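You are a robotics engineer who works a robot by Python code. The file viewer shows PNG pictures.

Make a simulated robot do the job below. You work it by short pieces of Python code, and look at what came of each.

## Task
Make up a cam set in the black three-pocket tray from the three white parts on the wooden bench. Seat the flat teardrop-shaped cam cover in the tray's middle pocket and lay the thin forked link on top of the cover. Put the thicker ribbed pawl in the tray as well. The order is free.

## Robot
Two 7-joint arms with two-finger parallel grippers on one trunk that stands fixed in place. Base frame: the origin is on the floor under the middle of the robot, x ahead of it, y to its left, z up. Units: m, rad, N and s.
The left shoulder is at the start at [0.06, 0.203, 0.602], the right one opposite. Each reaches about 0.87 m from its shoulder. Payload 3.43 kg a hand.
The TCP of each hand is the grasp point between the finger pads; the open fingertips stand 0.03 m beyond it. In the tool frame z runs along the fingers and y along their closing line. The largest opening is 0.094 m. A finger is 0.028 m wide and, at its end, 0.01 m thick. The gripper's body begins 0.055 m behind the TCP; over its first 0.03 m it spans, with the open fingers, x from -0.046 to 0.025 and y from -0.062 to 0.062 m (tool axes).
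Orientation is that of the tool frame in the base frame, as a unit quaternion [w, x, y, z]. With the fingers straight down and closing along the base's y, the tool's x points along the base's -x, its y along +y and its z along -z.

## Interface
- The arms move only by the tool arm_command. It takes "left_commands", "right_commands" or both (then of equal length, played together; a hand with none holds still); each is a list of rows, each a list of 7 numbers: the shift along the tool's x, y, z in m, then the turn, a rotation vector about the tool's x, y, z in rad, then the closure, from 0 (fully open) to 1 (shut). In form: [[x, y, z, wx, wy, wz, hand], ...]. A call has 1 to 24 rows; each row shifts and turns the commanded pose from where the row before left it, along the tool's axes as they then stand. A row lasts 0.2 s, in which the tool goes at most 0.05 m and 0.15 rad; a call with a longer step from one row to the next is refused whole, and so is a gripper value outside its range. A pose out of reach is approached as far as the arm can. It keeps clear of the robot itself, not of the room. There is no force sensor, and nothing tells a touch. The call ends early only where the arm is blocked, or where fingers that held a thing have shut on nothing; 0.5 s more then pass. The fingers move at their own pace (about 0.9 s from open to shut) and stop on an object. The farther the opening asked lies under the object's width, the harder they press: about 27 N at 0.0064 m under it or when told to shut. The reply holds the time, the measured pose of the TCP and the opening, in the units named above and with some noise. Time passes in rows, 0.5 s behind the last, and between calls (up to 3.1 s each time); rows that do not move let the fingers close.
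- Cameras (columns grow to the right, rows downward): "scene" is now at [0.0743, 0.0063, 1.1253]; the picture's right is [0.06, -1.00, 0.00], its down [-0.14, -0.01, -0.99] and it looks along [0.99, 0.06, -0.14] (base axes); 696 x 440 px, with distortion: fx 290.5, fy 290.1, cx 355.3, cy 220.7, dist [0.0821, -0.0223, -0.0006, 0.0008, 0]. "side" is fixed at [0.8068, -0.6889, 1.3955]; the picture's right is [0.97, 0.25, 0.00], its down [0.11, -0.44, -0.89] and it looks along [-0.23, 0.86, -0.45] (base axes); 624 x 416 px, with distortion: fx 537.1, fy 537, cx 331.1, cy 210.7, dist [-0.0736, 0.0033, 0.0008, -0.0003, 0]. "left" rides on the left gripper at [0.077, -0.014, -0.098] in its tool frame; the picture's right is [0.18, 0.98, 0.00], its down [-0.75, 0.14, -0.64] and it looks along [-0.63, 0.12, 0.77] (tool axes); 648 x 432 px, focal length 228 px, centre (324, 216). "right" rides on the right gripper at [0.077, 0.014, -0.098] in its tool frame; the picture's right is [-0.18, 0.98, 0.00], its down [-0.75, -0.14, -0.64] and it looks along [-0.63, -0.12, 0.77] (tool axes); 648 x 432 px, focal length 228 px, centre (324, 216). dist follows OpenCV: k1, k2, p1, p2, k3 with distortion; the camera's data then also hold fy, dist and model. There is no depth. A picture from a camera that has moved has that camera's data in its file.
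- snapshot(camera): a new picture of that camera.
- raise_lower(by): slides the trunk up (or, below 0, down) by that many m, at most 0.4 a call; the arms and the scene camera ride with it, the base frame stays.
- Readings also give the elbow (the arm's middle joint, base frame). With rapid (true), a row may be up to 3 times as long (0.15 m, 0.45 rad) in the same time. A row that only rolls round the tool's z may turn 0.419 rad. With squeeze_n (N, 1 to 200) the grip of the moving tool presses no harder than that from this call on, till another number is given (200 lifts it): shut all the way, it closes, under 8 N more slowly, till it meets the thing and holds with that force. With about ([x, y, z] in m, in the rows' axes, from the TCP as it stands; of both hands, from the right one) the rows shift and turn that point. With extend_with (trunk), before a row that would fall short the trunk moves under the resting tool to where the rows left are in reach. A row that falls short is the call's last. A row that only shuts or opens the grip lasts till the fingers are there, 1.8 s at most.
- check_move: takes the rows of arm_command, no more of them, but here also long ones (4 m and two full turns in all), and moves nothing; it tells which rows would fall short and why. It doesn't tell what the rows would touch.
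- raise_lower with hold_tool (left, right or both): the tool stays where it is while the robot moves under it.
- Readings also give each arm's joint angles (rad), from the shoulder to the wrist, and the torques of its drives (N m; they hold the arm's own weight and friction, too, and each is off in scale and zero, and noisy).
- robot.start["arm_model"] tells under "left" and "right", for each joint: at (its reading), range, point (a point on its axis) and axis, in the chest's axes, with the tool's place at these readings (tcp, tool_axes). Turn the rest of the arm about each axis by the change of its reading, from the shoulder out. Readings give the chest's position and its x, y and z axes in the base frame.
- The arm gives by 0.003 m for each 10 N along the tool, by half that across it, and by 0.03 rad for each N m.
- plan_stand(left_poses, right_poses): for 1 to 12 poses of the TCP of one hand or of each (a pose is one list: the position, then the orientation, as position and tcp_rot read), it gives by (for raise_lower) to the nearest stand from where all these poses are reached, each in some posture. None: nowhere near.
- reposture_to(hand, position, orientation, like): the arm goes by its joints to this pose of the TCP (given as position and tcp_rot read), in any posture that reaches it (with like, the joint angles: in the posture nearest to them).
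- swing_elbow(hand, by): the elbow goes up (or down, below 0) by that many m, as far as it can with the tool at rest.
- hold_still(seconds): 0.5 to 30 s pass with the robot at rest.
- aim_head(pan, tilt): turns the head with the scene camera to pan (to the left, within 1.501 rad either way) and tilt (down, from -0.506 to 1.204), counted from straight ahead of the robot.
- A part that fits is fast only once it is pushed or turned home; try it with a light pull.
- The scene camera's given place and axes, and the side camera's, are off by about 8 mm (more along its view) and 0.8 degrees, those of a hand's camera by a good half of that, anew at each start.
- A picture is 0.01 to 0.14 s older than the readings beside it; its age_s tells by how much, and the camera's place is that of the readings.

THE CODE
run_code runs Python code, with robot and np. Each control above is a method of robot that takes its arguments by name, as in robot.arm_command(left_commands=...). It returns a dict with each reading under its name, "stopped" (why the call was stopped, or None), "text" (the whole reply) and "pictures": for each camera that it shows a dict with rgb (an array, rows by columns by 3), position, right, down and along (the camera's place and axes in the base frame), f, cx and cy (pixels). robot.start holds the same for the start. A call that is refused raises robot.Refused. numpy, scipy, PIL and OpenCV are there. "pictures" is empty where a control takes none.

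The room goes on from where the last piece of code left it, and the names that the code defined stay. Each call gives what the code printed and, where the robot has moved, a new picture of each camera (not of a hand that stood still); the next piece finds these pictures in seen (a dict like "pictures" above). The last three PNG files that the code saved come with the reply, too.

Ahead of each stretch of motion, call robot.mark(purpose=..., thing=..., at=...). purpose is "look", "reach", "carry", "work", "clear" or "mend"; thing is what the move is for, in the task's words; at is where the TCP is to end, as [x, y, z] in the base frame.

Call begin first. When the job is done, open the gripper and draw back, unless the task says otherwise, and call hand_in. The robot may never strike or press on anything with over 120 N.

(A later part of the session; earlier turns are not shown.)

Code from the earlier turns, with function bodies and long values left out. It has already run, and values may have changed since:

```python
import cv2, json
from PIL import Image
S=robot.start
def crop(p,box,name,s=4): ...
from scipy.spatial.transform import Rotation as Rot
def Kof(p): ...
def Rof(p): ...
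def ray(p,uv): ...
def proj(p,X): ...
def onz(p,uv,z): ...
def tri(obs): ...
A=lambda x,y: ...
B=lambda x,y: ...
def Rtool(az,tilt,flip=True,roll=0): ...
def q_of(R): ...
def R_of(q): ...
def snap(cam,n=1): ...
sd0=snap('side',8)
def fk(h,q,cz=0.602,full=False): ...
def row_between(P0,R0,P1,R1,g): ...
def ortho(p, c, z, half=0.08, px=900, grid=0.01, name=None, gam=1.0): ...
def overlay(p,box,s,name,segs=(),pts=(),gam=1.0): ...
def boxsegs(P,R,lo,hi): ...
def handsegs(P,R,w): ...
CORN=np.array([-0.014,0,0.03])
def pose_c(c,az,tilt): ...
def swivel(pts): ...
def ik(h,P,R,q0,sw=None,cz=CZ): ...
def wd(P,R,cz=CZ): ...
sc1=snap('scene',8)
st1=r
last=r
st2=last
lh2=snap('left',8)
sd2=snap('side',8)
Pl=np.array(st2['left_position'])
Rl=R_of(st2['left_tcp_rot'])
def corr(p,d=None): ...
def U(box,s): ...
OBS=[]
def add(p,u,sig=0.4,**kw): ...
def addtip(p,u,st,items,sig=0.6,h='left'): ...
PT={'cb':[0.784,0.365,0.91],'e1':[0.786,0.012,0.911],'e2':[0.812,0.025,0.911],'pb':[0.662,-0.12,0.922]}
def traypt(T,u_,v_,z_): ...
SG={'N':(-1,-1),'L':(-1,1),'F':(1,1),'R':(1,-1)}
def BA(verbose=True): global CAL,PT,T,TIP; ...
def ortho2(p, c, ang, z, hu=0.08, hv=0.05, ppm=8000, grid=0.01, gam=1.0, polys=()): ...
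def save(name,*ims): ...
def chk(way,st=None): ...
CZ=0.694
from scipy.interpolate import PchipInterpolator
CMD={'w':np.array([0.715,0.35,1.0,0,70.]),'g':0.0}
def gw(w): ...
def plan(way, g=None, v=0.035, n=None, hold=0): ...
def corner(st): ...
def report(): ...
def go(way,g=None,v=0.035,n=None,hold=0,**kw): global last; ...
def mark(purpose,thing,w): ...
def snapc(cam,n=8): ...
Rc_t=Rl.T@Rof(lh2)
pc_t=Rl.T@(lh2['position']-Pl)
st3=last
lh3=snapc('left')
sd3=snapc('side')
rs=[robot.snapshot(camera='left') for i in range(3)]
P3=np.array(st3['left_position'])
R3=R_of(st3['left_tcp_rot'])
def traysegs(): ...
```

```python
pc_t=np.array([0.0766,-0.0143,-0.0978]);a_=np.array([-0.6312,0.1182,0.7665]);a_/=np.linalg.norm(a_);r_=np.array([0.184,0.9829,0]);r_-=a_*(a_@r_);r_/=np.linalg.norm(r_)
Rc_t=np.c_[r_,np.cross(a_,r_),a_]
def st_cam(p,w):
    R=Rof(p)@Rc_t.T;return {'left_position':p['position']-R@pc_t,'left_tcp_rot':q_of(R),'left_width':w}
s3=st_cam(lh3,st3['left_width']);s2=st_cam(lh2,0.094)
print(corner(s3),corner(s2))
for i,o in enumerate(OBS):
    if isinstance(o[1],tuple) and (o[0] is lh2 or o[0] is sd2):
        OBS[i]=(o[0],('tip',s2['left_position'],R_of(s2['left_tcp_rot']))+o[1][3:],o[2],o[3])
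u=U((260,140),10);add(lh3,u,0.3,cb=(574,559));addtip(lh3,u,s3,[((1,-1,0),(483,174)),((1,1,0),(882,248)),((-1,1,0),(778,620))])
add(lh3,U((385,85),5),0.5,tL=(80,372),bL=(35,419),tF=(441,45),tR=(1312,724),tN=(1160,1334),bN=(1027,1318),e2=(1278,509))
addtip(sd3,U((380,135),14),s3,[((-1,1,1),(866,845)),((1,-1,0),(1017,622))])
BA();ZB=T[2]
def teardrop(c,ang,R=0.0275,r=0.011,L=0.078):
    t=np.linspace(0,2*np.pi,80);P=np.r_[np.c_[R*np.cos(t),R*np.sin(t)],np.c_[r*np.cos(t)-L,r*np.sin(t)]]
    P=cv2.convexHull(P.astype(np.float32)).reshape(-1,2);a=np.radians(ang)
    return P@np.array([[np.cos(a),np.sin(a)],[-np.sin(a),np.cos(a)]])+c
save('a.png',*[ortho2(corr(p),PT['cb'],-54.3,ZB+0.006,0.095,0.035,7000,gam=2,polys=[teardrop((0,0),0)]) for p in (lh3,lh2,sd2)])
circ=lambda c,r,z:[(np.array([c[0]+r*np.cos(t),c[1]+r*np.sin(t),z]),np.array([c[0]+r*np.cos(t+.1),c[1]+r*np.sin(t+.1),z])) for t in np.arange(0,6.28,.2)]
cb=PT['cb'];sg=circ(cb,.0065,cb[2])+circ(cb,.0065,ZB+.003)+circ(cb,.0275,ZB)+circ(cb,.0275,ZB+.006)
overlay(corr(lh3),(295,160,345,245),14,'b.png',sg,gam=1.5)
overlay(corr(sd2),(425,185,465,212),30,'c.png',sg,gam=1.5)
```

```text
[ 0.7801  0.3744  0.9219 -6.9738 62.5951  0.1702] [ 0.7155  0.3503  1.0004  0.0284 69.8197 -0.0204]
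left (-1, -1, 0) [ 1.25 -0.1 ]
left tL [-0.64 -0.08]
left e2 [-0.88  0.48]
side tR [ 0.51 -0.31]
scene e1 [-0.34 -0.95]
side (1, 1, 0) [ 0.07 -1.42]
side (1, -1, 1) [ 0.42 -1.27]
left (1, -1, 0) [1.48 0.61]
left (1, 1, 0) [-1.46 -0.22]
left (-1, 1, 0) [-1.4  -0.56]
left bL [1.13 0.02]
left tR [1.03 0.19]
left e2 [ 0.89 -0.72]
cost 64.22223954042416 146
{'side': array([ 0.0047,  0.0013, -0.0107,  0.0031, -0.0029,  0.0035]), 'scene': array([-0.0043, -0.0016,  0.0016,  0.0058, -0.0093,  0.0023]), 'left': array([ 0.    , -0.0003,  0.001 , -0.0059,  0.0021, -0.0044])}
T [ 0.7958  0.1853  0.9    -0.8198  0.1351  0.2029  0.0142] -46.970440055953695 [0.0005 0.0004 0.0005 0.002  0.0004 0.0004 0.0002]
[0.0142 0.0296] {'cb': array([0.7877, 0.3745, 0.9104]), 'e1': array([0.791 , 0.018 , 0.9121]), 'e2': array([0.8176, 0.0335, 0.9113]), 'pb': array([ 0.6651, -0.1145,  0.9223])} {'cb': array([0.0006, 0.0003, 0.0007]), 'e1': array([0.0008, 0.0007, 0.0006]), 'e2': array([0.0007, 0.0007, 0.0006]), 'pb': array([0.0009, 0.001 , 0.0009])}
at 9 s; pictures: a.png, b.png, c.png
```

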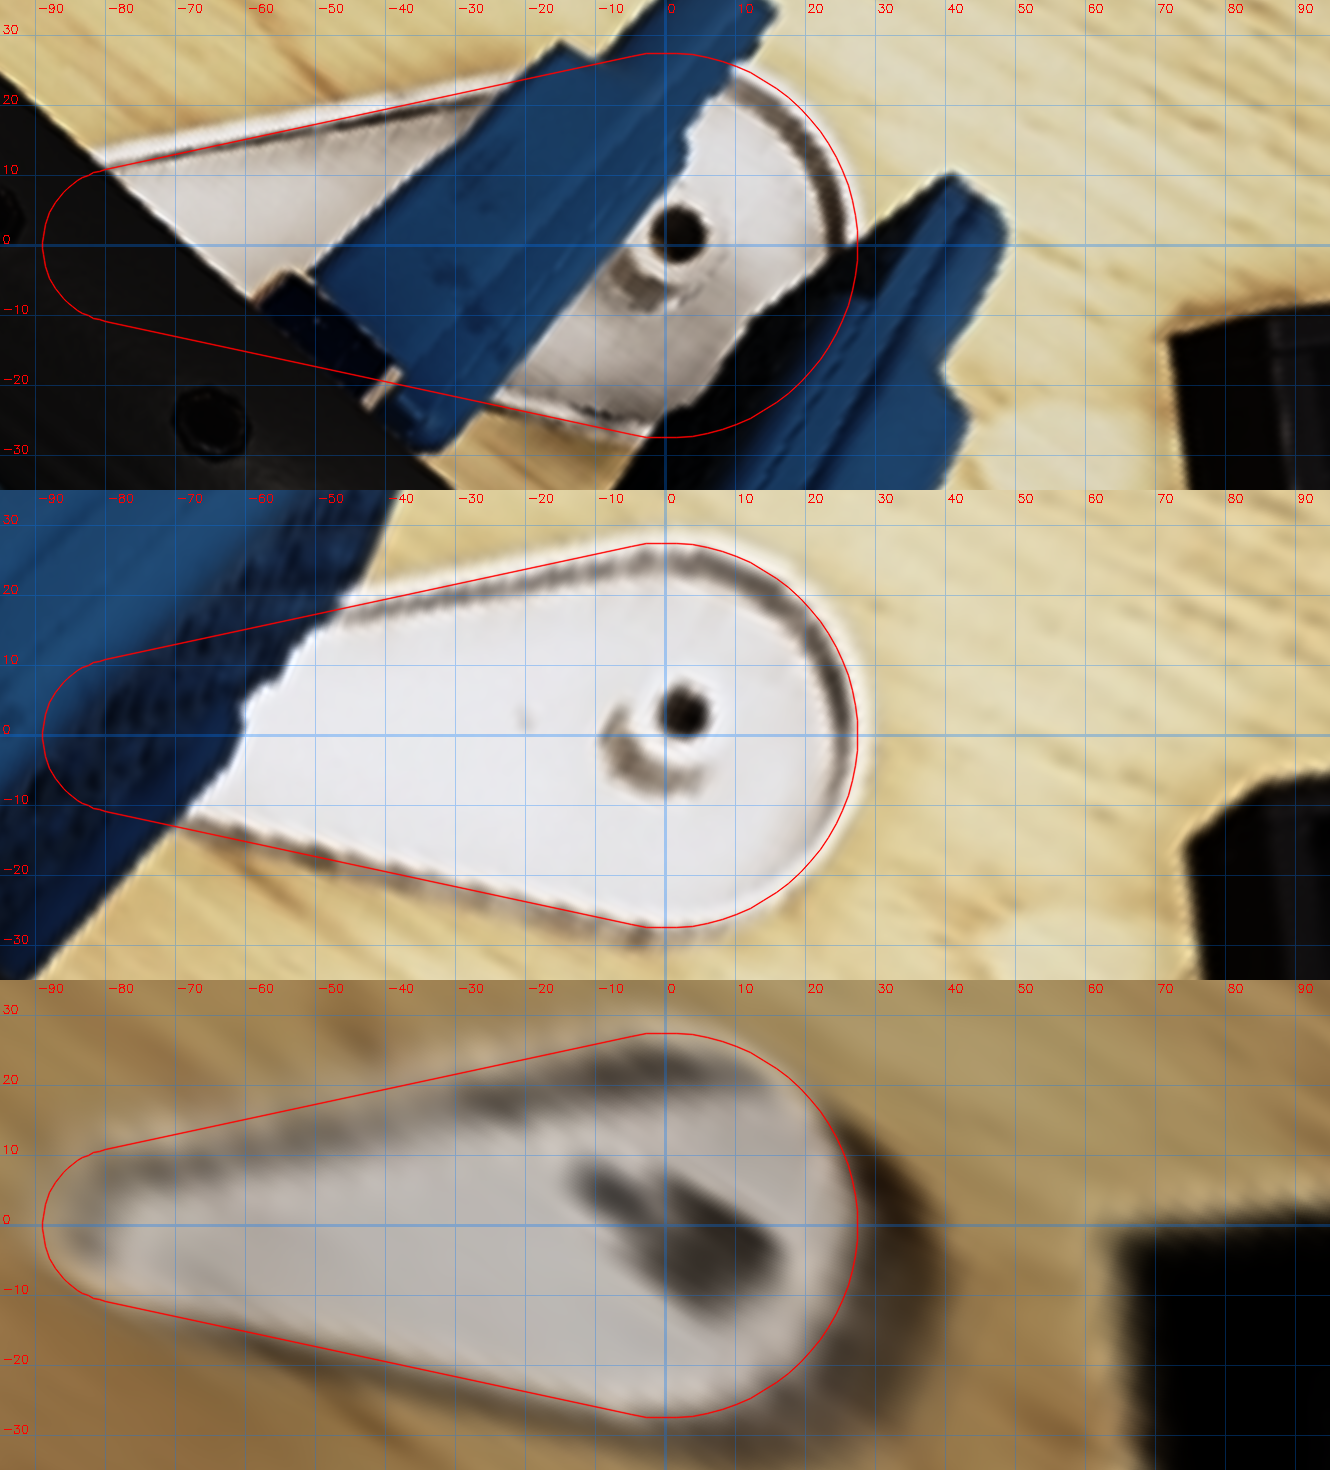

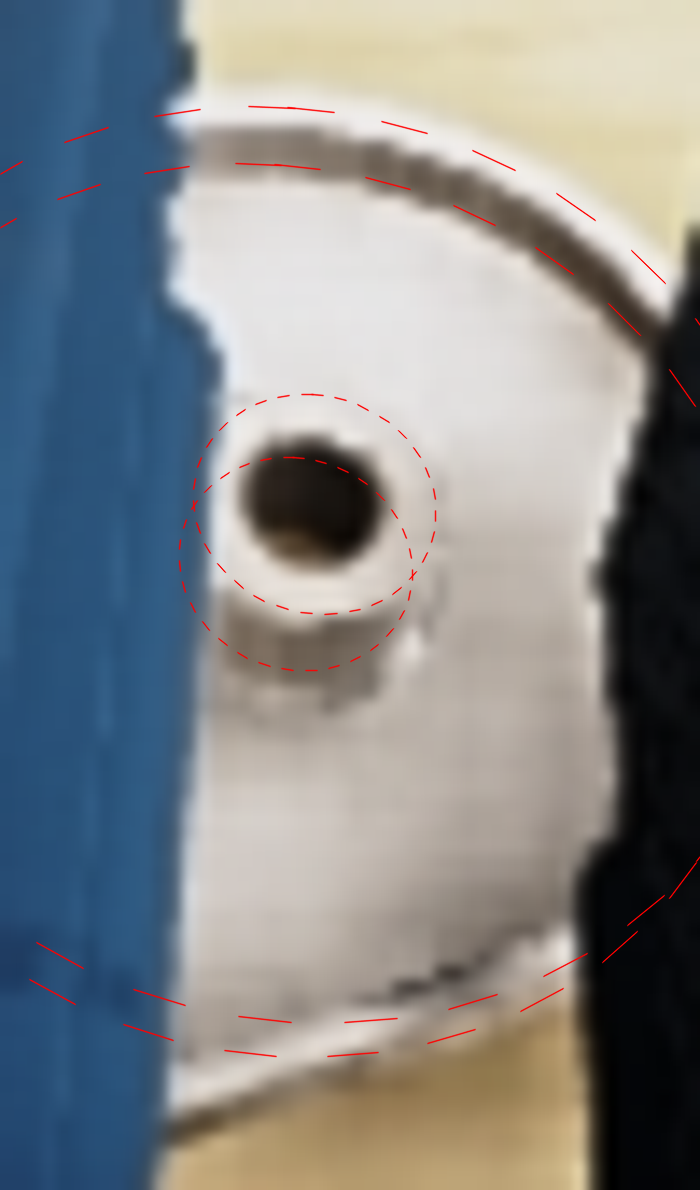

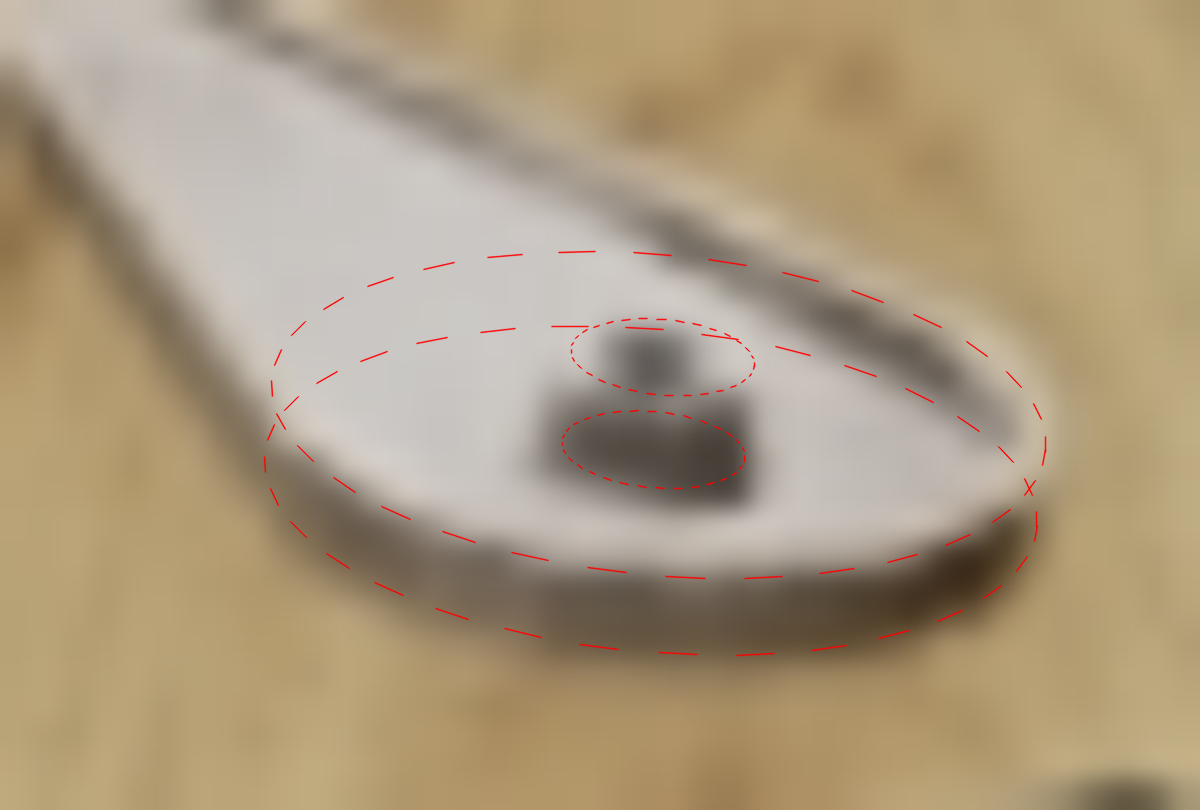

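```python
w=[0.7892,0.374,0.9034,-7,62.5]
mark('reach','cam cover',w)
go([w],n=4)
lh4=snapc('left',4);sd4=snapc('side',6);s4=st_cam(lh4,last['left_width']);print(corner(s4))
overlay(corr(lh4),(260,140,400,260),8,'a.png',pts=[PT['cb']],gam=.7)
overlay(corr(sd4),(380,145,480,215),14,'b.png',pts=[PT['cb']],gam=.7)
```

```text
4 rows, wrist 0.6534
stopped None | cmd [ 0.7892  0.374   0.9034 -7.     62.5   ] | meas [ 0.7889  0.3739  0.9033 -6.8897 62.5476  0.1601] | width 0.0228 | q [-0.037, 0.686, -0.494, 0.604, 0.552, 0.833, 2.505] | tau [-5.85, -18.14, 0.31, -6.73, 0.44, -0.59, 0.02] | chest [0.0011, -0.0004, 0.6941]
["left joints allow a turn about the tool's z of: [5.76, -0.524]"]
[ 0.7887  0.3749  0.9039 -7.0524 62.5527  0.2625]
at 10 s; pictures: scene, left, side, a.png, b.png
```

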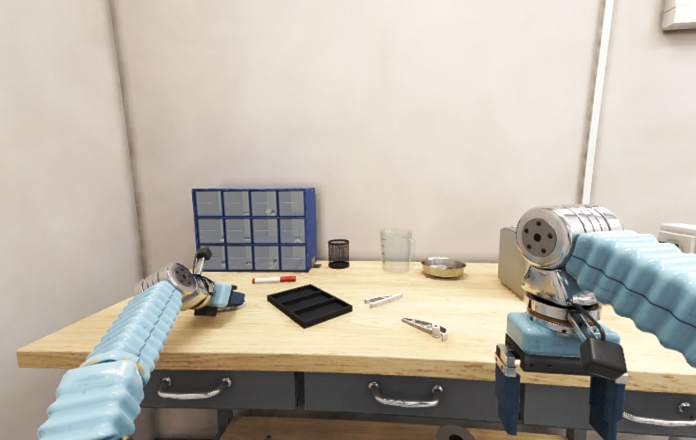

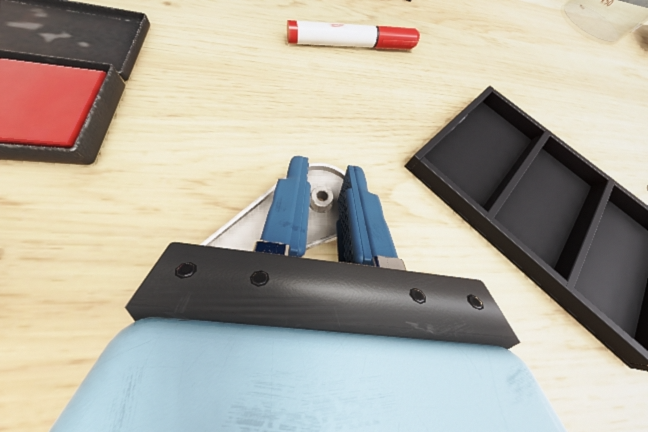

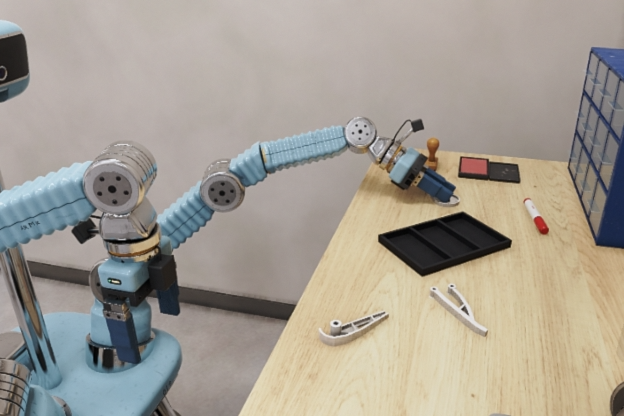

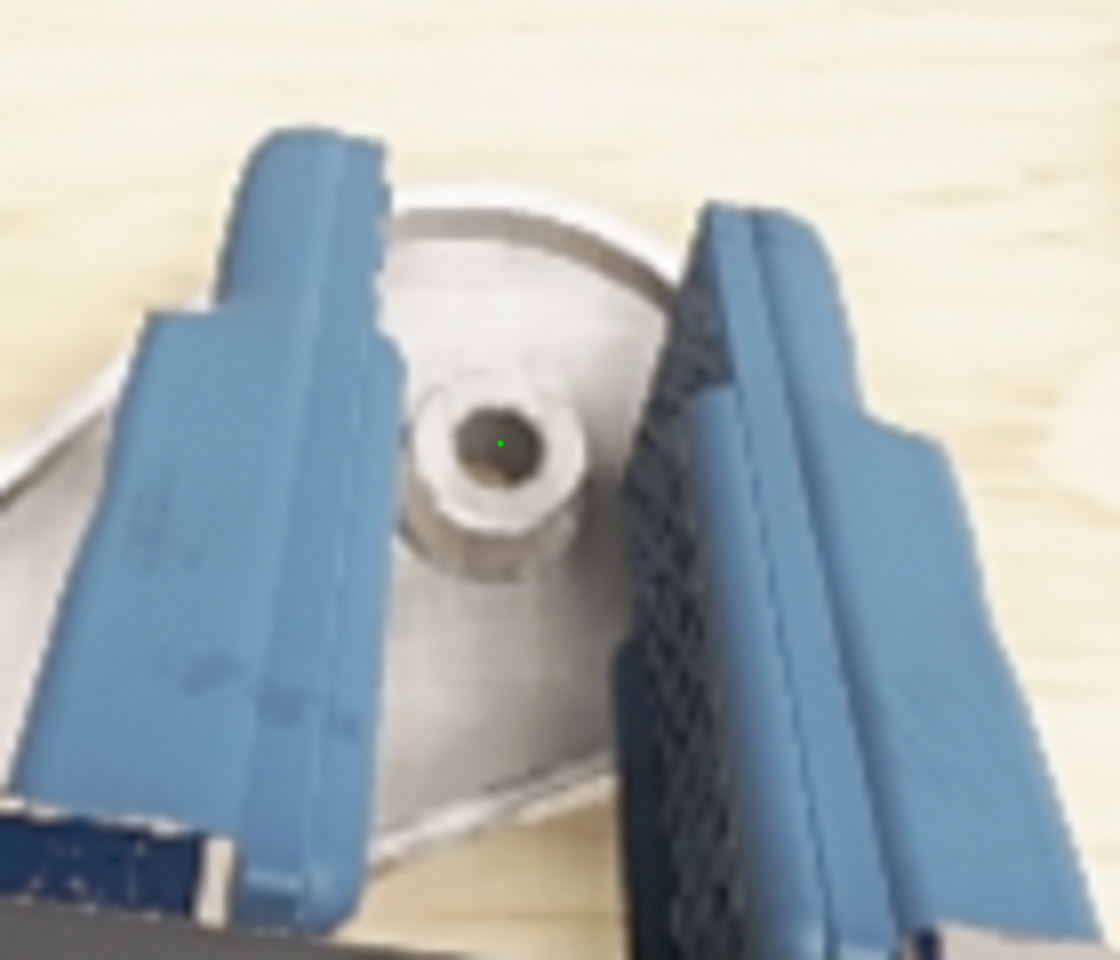

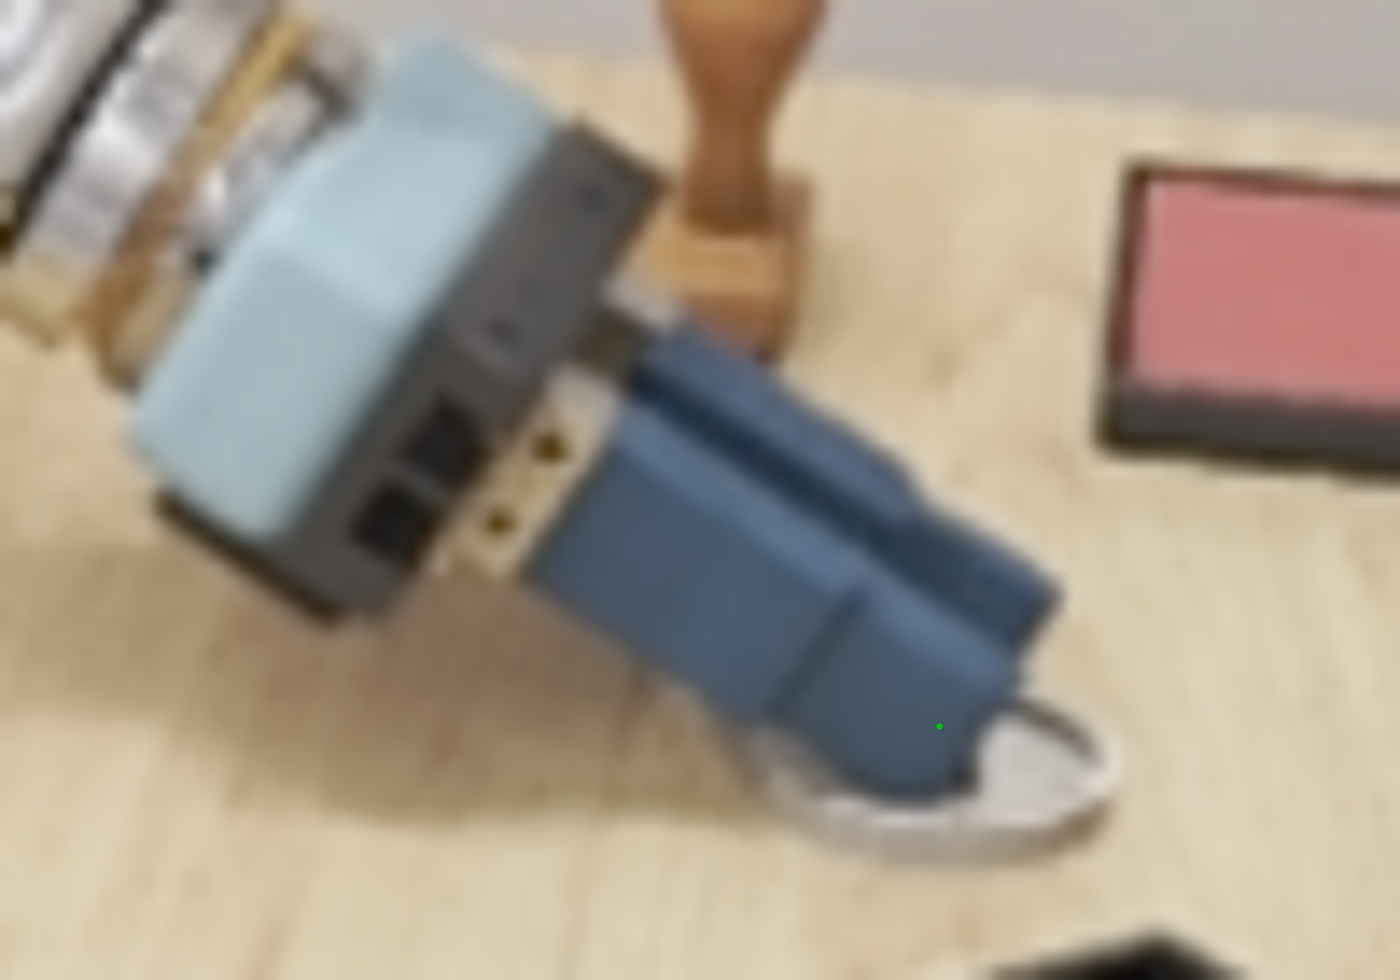

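```python
def grip(g,**kw):
    global last
    last=robot.arm_command(left_commands=[[0,0,0,0,0,0,g]],**kw);CMD['g']=g;report()
grip(1.0)
lh5=snapc('left',4);sd5=snapc('side',4)
assert 0.009<last['left_width']<0.017
mark('carry','cam cover',[0.8175,0.1635,0.907,0,62.5])
go([[0.787,0.373,0.914,-6.5,62.5],[0.783,0.355,0.928,-6,62.5]],v=0.012)
lh6=snapc('left',4);sd6=snapc('side',6);s6=st_cam(lh6,last['left_width']);print(corner(s6))
def cr(p,box,s,gam=1):
    im=Image.fromarray((255*(p['rgb'].clip(0,255)/255)**gam).astype(np.uint8)).crop(box);return np.array(im.resize((im.width*s,im.height*s),Image.BICUBIC))
save('a.png',cr(lh5,(190,145,400,265),6),cr(lh6,(190,145,400,265),6))
save('b.png',cr(sd6,(380,145,480,225),12))
```

```text
stopped None | cmd [ 0.7892  0.374   0.9034 -7.     62.5   ] | meas [ 0.7893  0.3744  0.9038 -6.8857 62.4883  0.1634] | width 0.0136 | q [-0.031, 0.691, -0.496, 0.592, 0.552, 0.84, 2.508] | tau [-6.18, -18.46, 0.22, -6.78, 0.35, -0.58, -0.02] | chest [0.0011, -0.0004, 0.6942]
5 rows, wrist 0.6549
stopped None | cmd [ 0.783  0.355  0.928 -6.    62.5  ] | meas [ 0.7829  0.3548  0.9268 -5.9096 62.4912  0.247 ] | width 0.0136 | q [-0.101, 0.675, -0.541, 0.581, 0.501, 0.859, 2.595] | tau [-6.59, -18.59, -0.19, -6.59, 0.31, -0.74, -0.01] | chest [0.0011, -0.0004, 0.6941]
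["left joints allow a turn about the tool's z of: [5.934, -0.524]"]
[ 0.7832  0.3558  0.928  -5.936  62.524   0.2944]
at 13 s; pictures: scene, left, side, a.png, b.png
```

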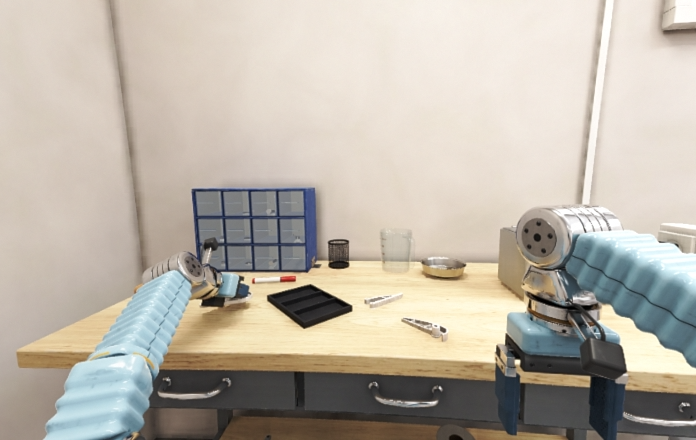

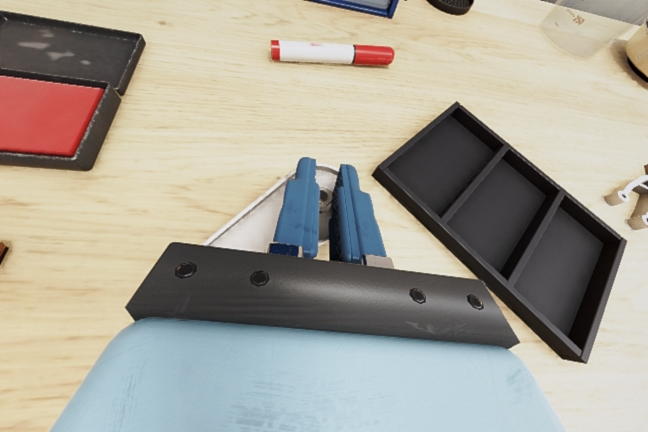

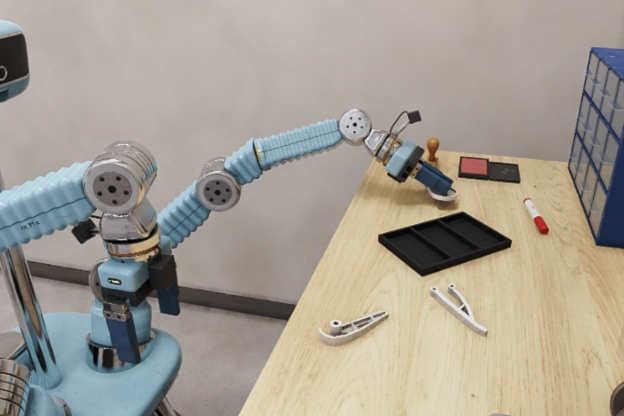

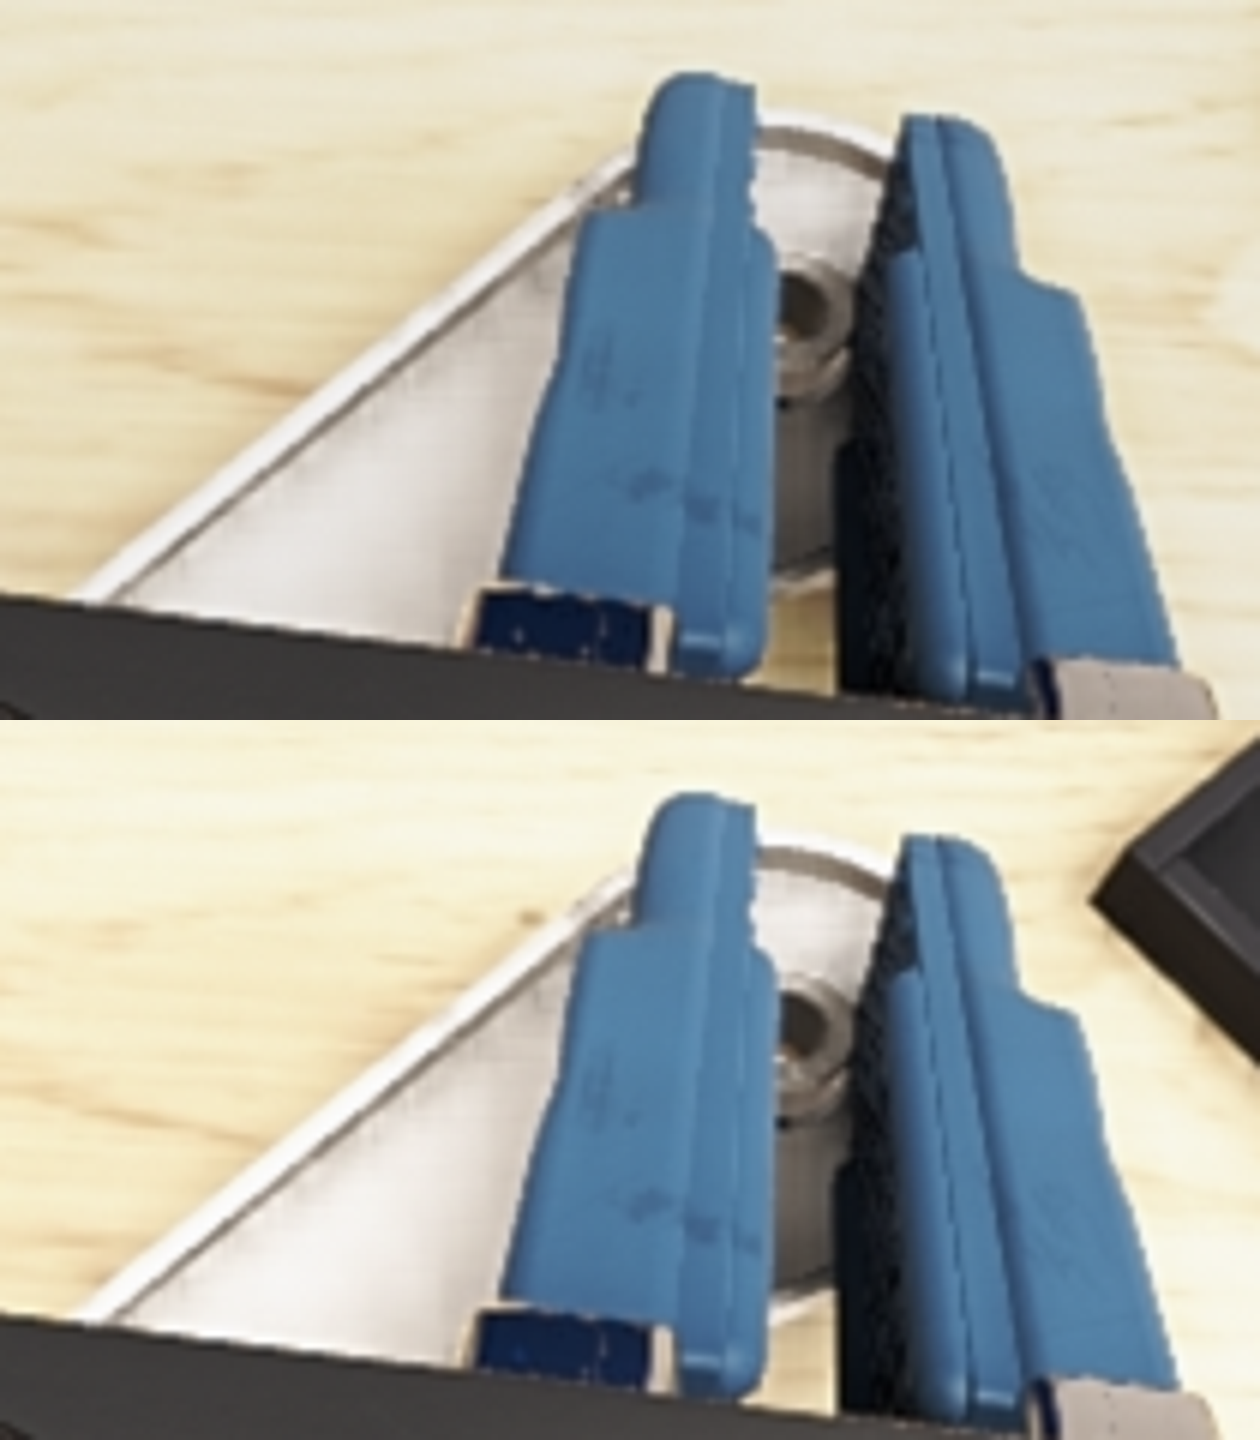

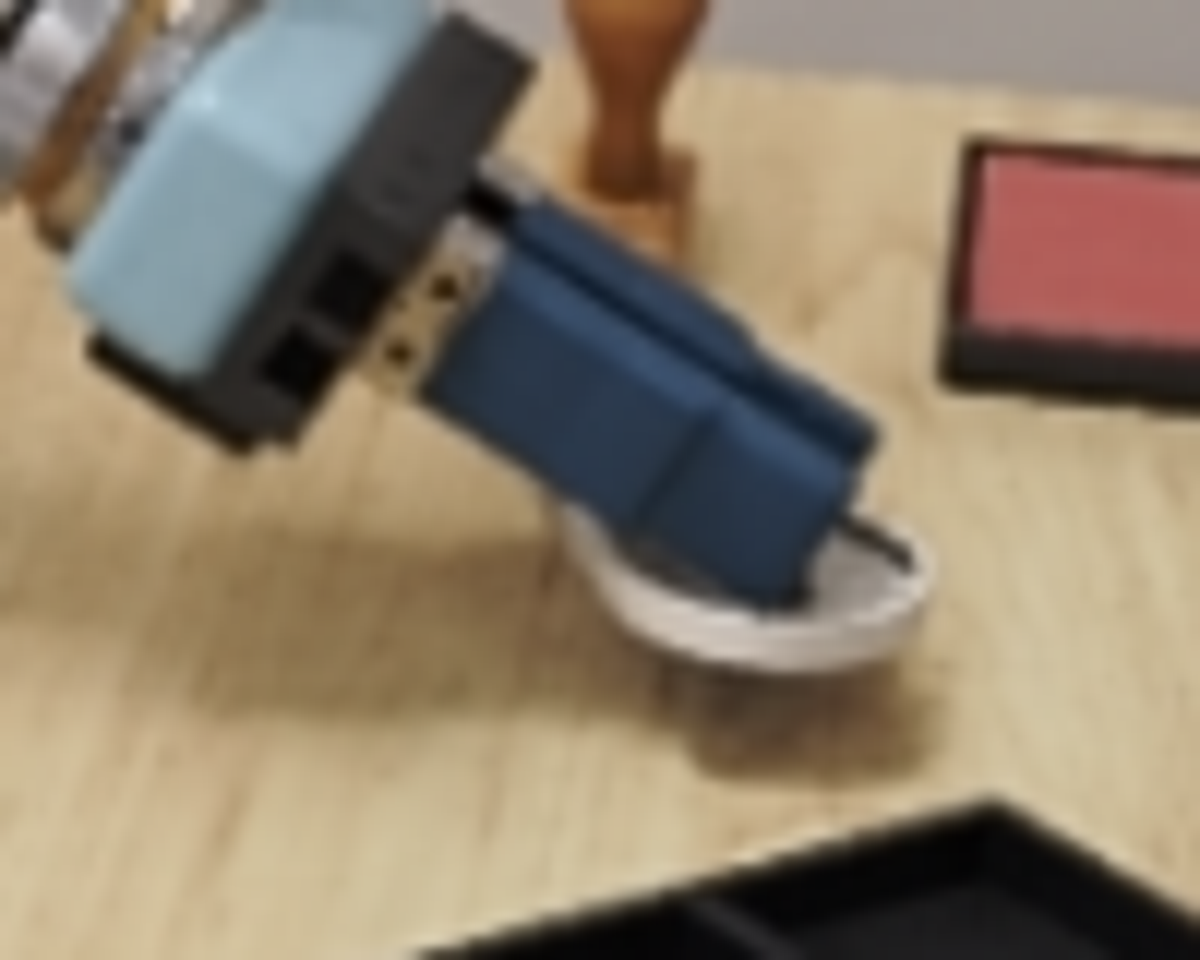

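```python
TA=np.degrees(T[3])
save('a.png',*[ortho2(corr(p),T[:2],TA,ZB+T[6],0.075,0.04,9000,gam=.5) for p in (lh3,lh6)])
save('b.png',*[ortho2(corr(p),PT['cb']-[0.03*np.cos(np.radians(-55)),0.03*np.sin(np.radians(-55)),0],-55,ZB+0.006,0.07,0.035,7000,gam=2,polys=[teardrop((0.03,0),0,0.0285,0.011,0.078)]) for p in (sd0,sc1,lh4)])
```

```text
at 13 s; pictures: a.png, b.png
```

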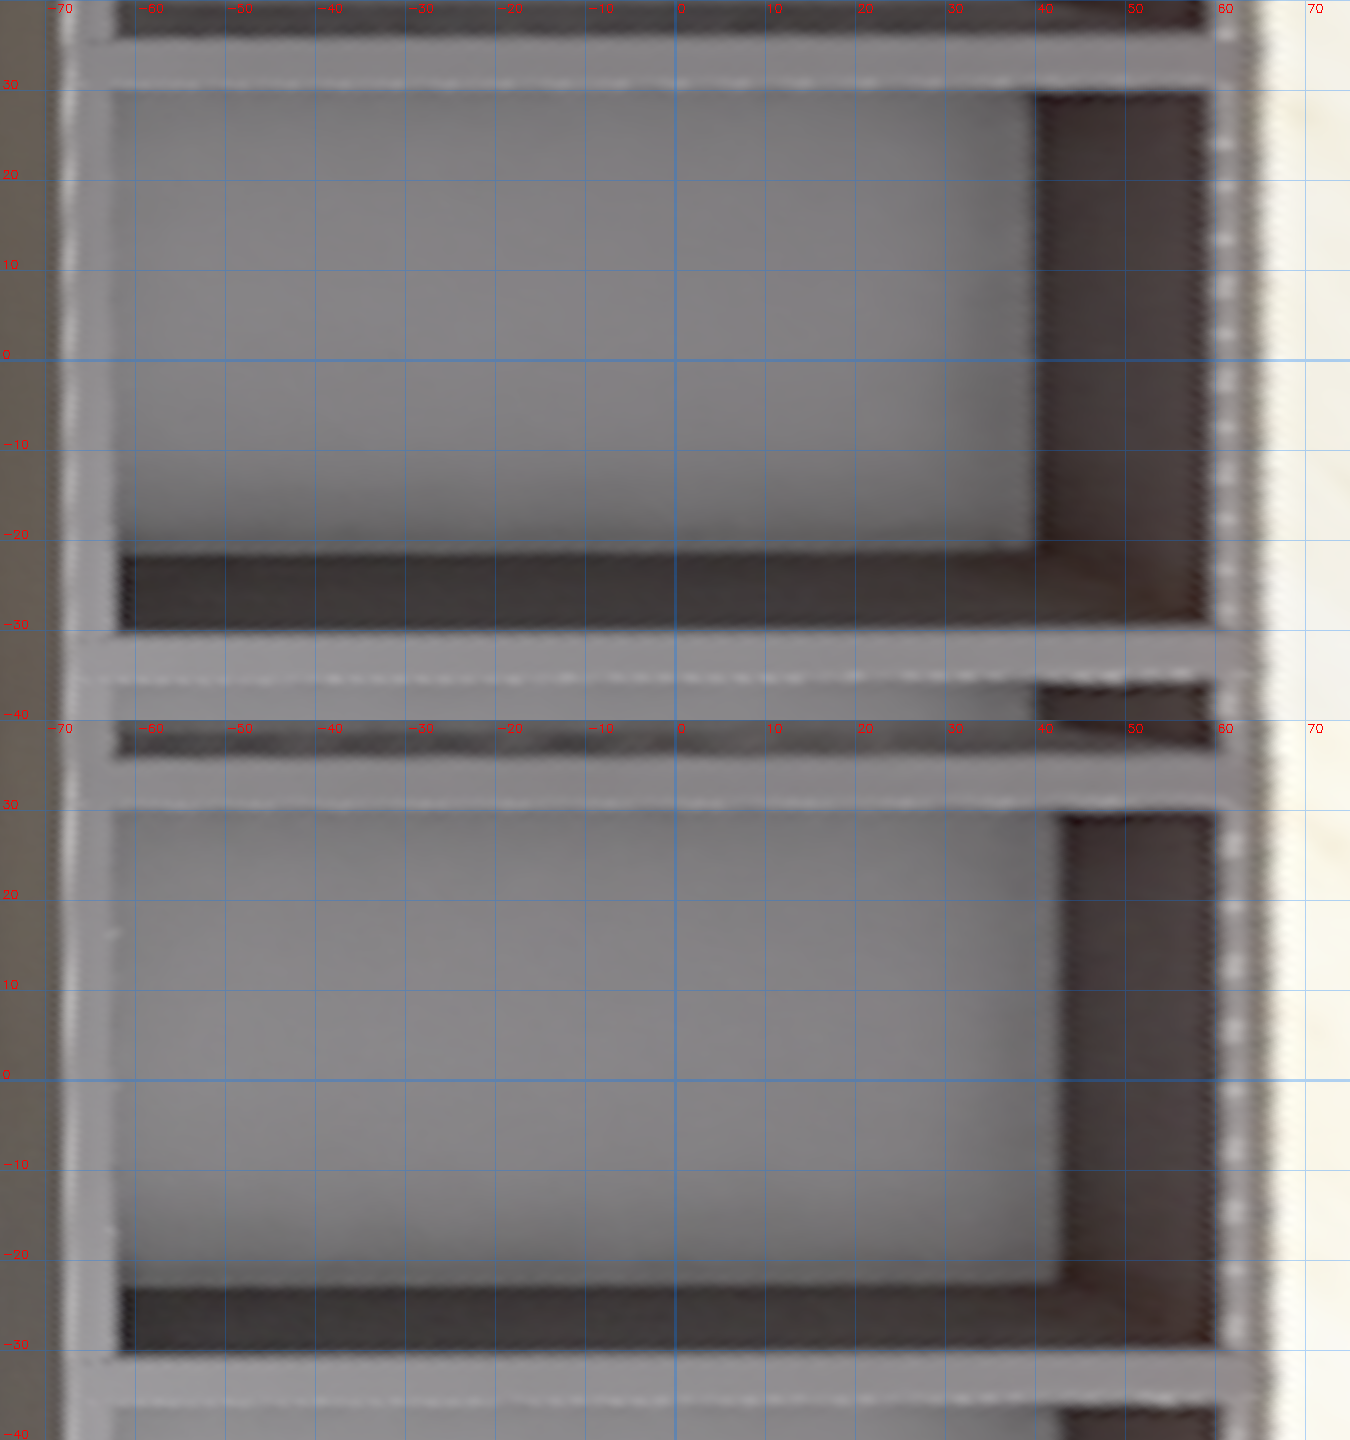

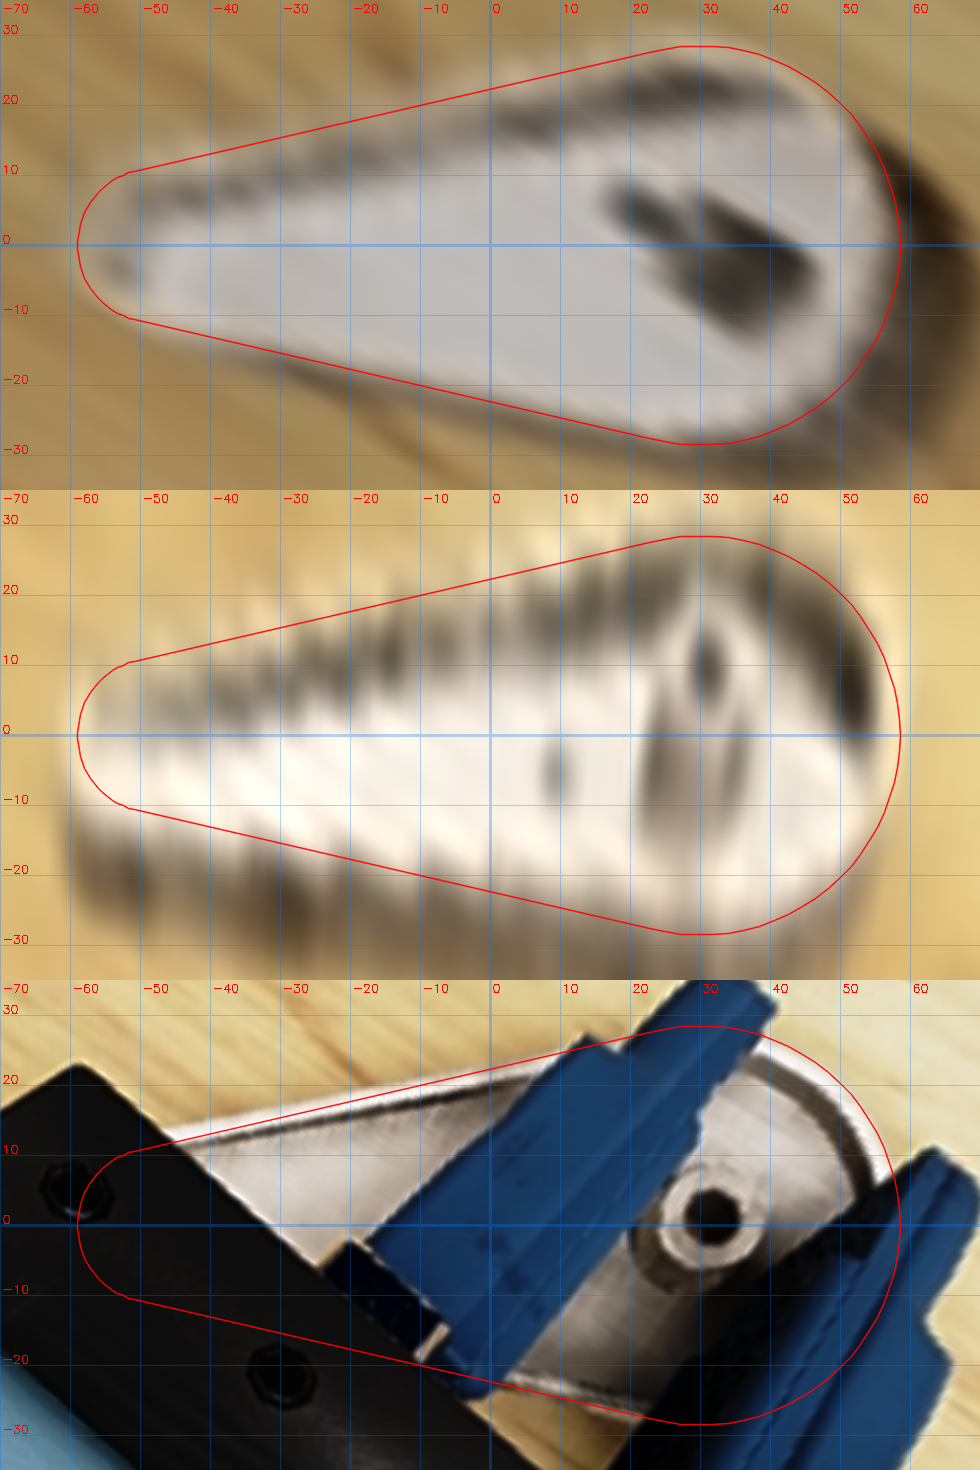

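```python
b=traypt(T,0.0296,-0.0002,0);print(b)
w=[b[0]+0.001,b[1]-0.0007,0.9215,0,62.5]
mark('carry','cam cover',[w[0],w[1],0.907,0,62.5])
go([[0.808,0.19,0.928,-0.7,62.8],w],v=0.035)
lh7=snapc('left',6);sd7=snapc('side',6);s7=st_cam(lh7,last['left_width']);c7=corner(s7);print(c7)
zc=c7[2]-0.0039
rect=[(-.062,-.0302),(.0597,-.0302),(.0597,.0298),(-.062,.0298)]
save('a.png',ortho2(corr(lh7),T[:2],TA,ZB+T[6],0.075,0.04,9000,gam=.5,polys=[rect]),ortho2(corr(lh7),T[:2],TA,zc+.006,0.075,0.04,9000,gam=1,polys=[teardrop((0.0296,-.0002),-1,0.028,0.0115,0.078)]))
save('b.png',ortho2(corr(sd7),T[:2],TA,ZB+T[6],0.075,0.04,7000,gam=.5,polys=[rect]),ortho2(corr(sd7),T[:2],TA,zc+.006,0.075,0.04,7000,gam=1,polys=[teardrop((0.0296,-.0002),-1,0.028,0.0115,0.078)]))
```

```text
[0.8158 0.1635 0.9   ]
9 rows, wrist 0.6541
stopped None | cmd [ 0.8168  0.1628  0.9215  0.     62.5   ] | meas [ 0.8166  0.1639  0.9212 -0.3545 62.6746  0.0766] | width 0.0136 | q [-0.543, 0.92, -1.066, 0.559, 0.562, 0.785, 3.028] | tau [-6.51, -18.04, -2.96, -6.32, 0.11, -0.83, -0.05] | chest [0.0012, -0.0008, 0.6941]
["left joints allow a turn about the tool's z of: [6.283, 0.0]"]
[ 0.8181  0.1638  0.9218 -0.2078 62.7326  0.0871]
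at 16 s; pictures: scene, left, side, a.png, b.png
```

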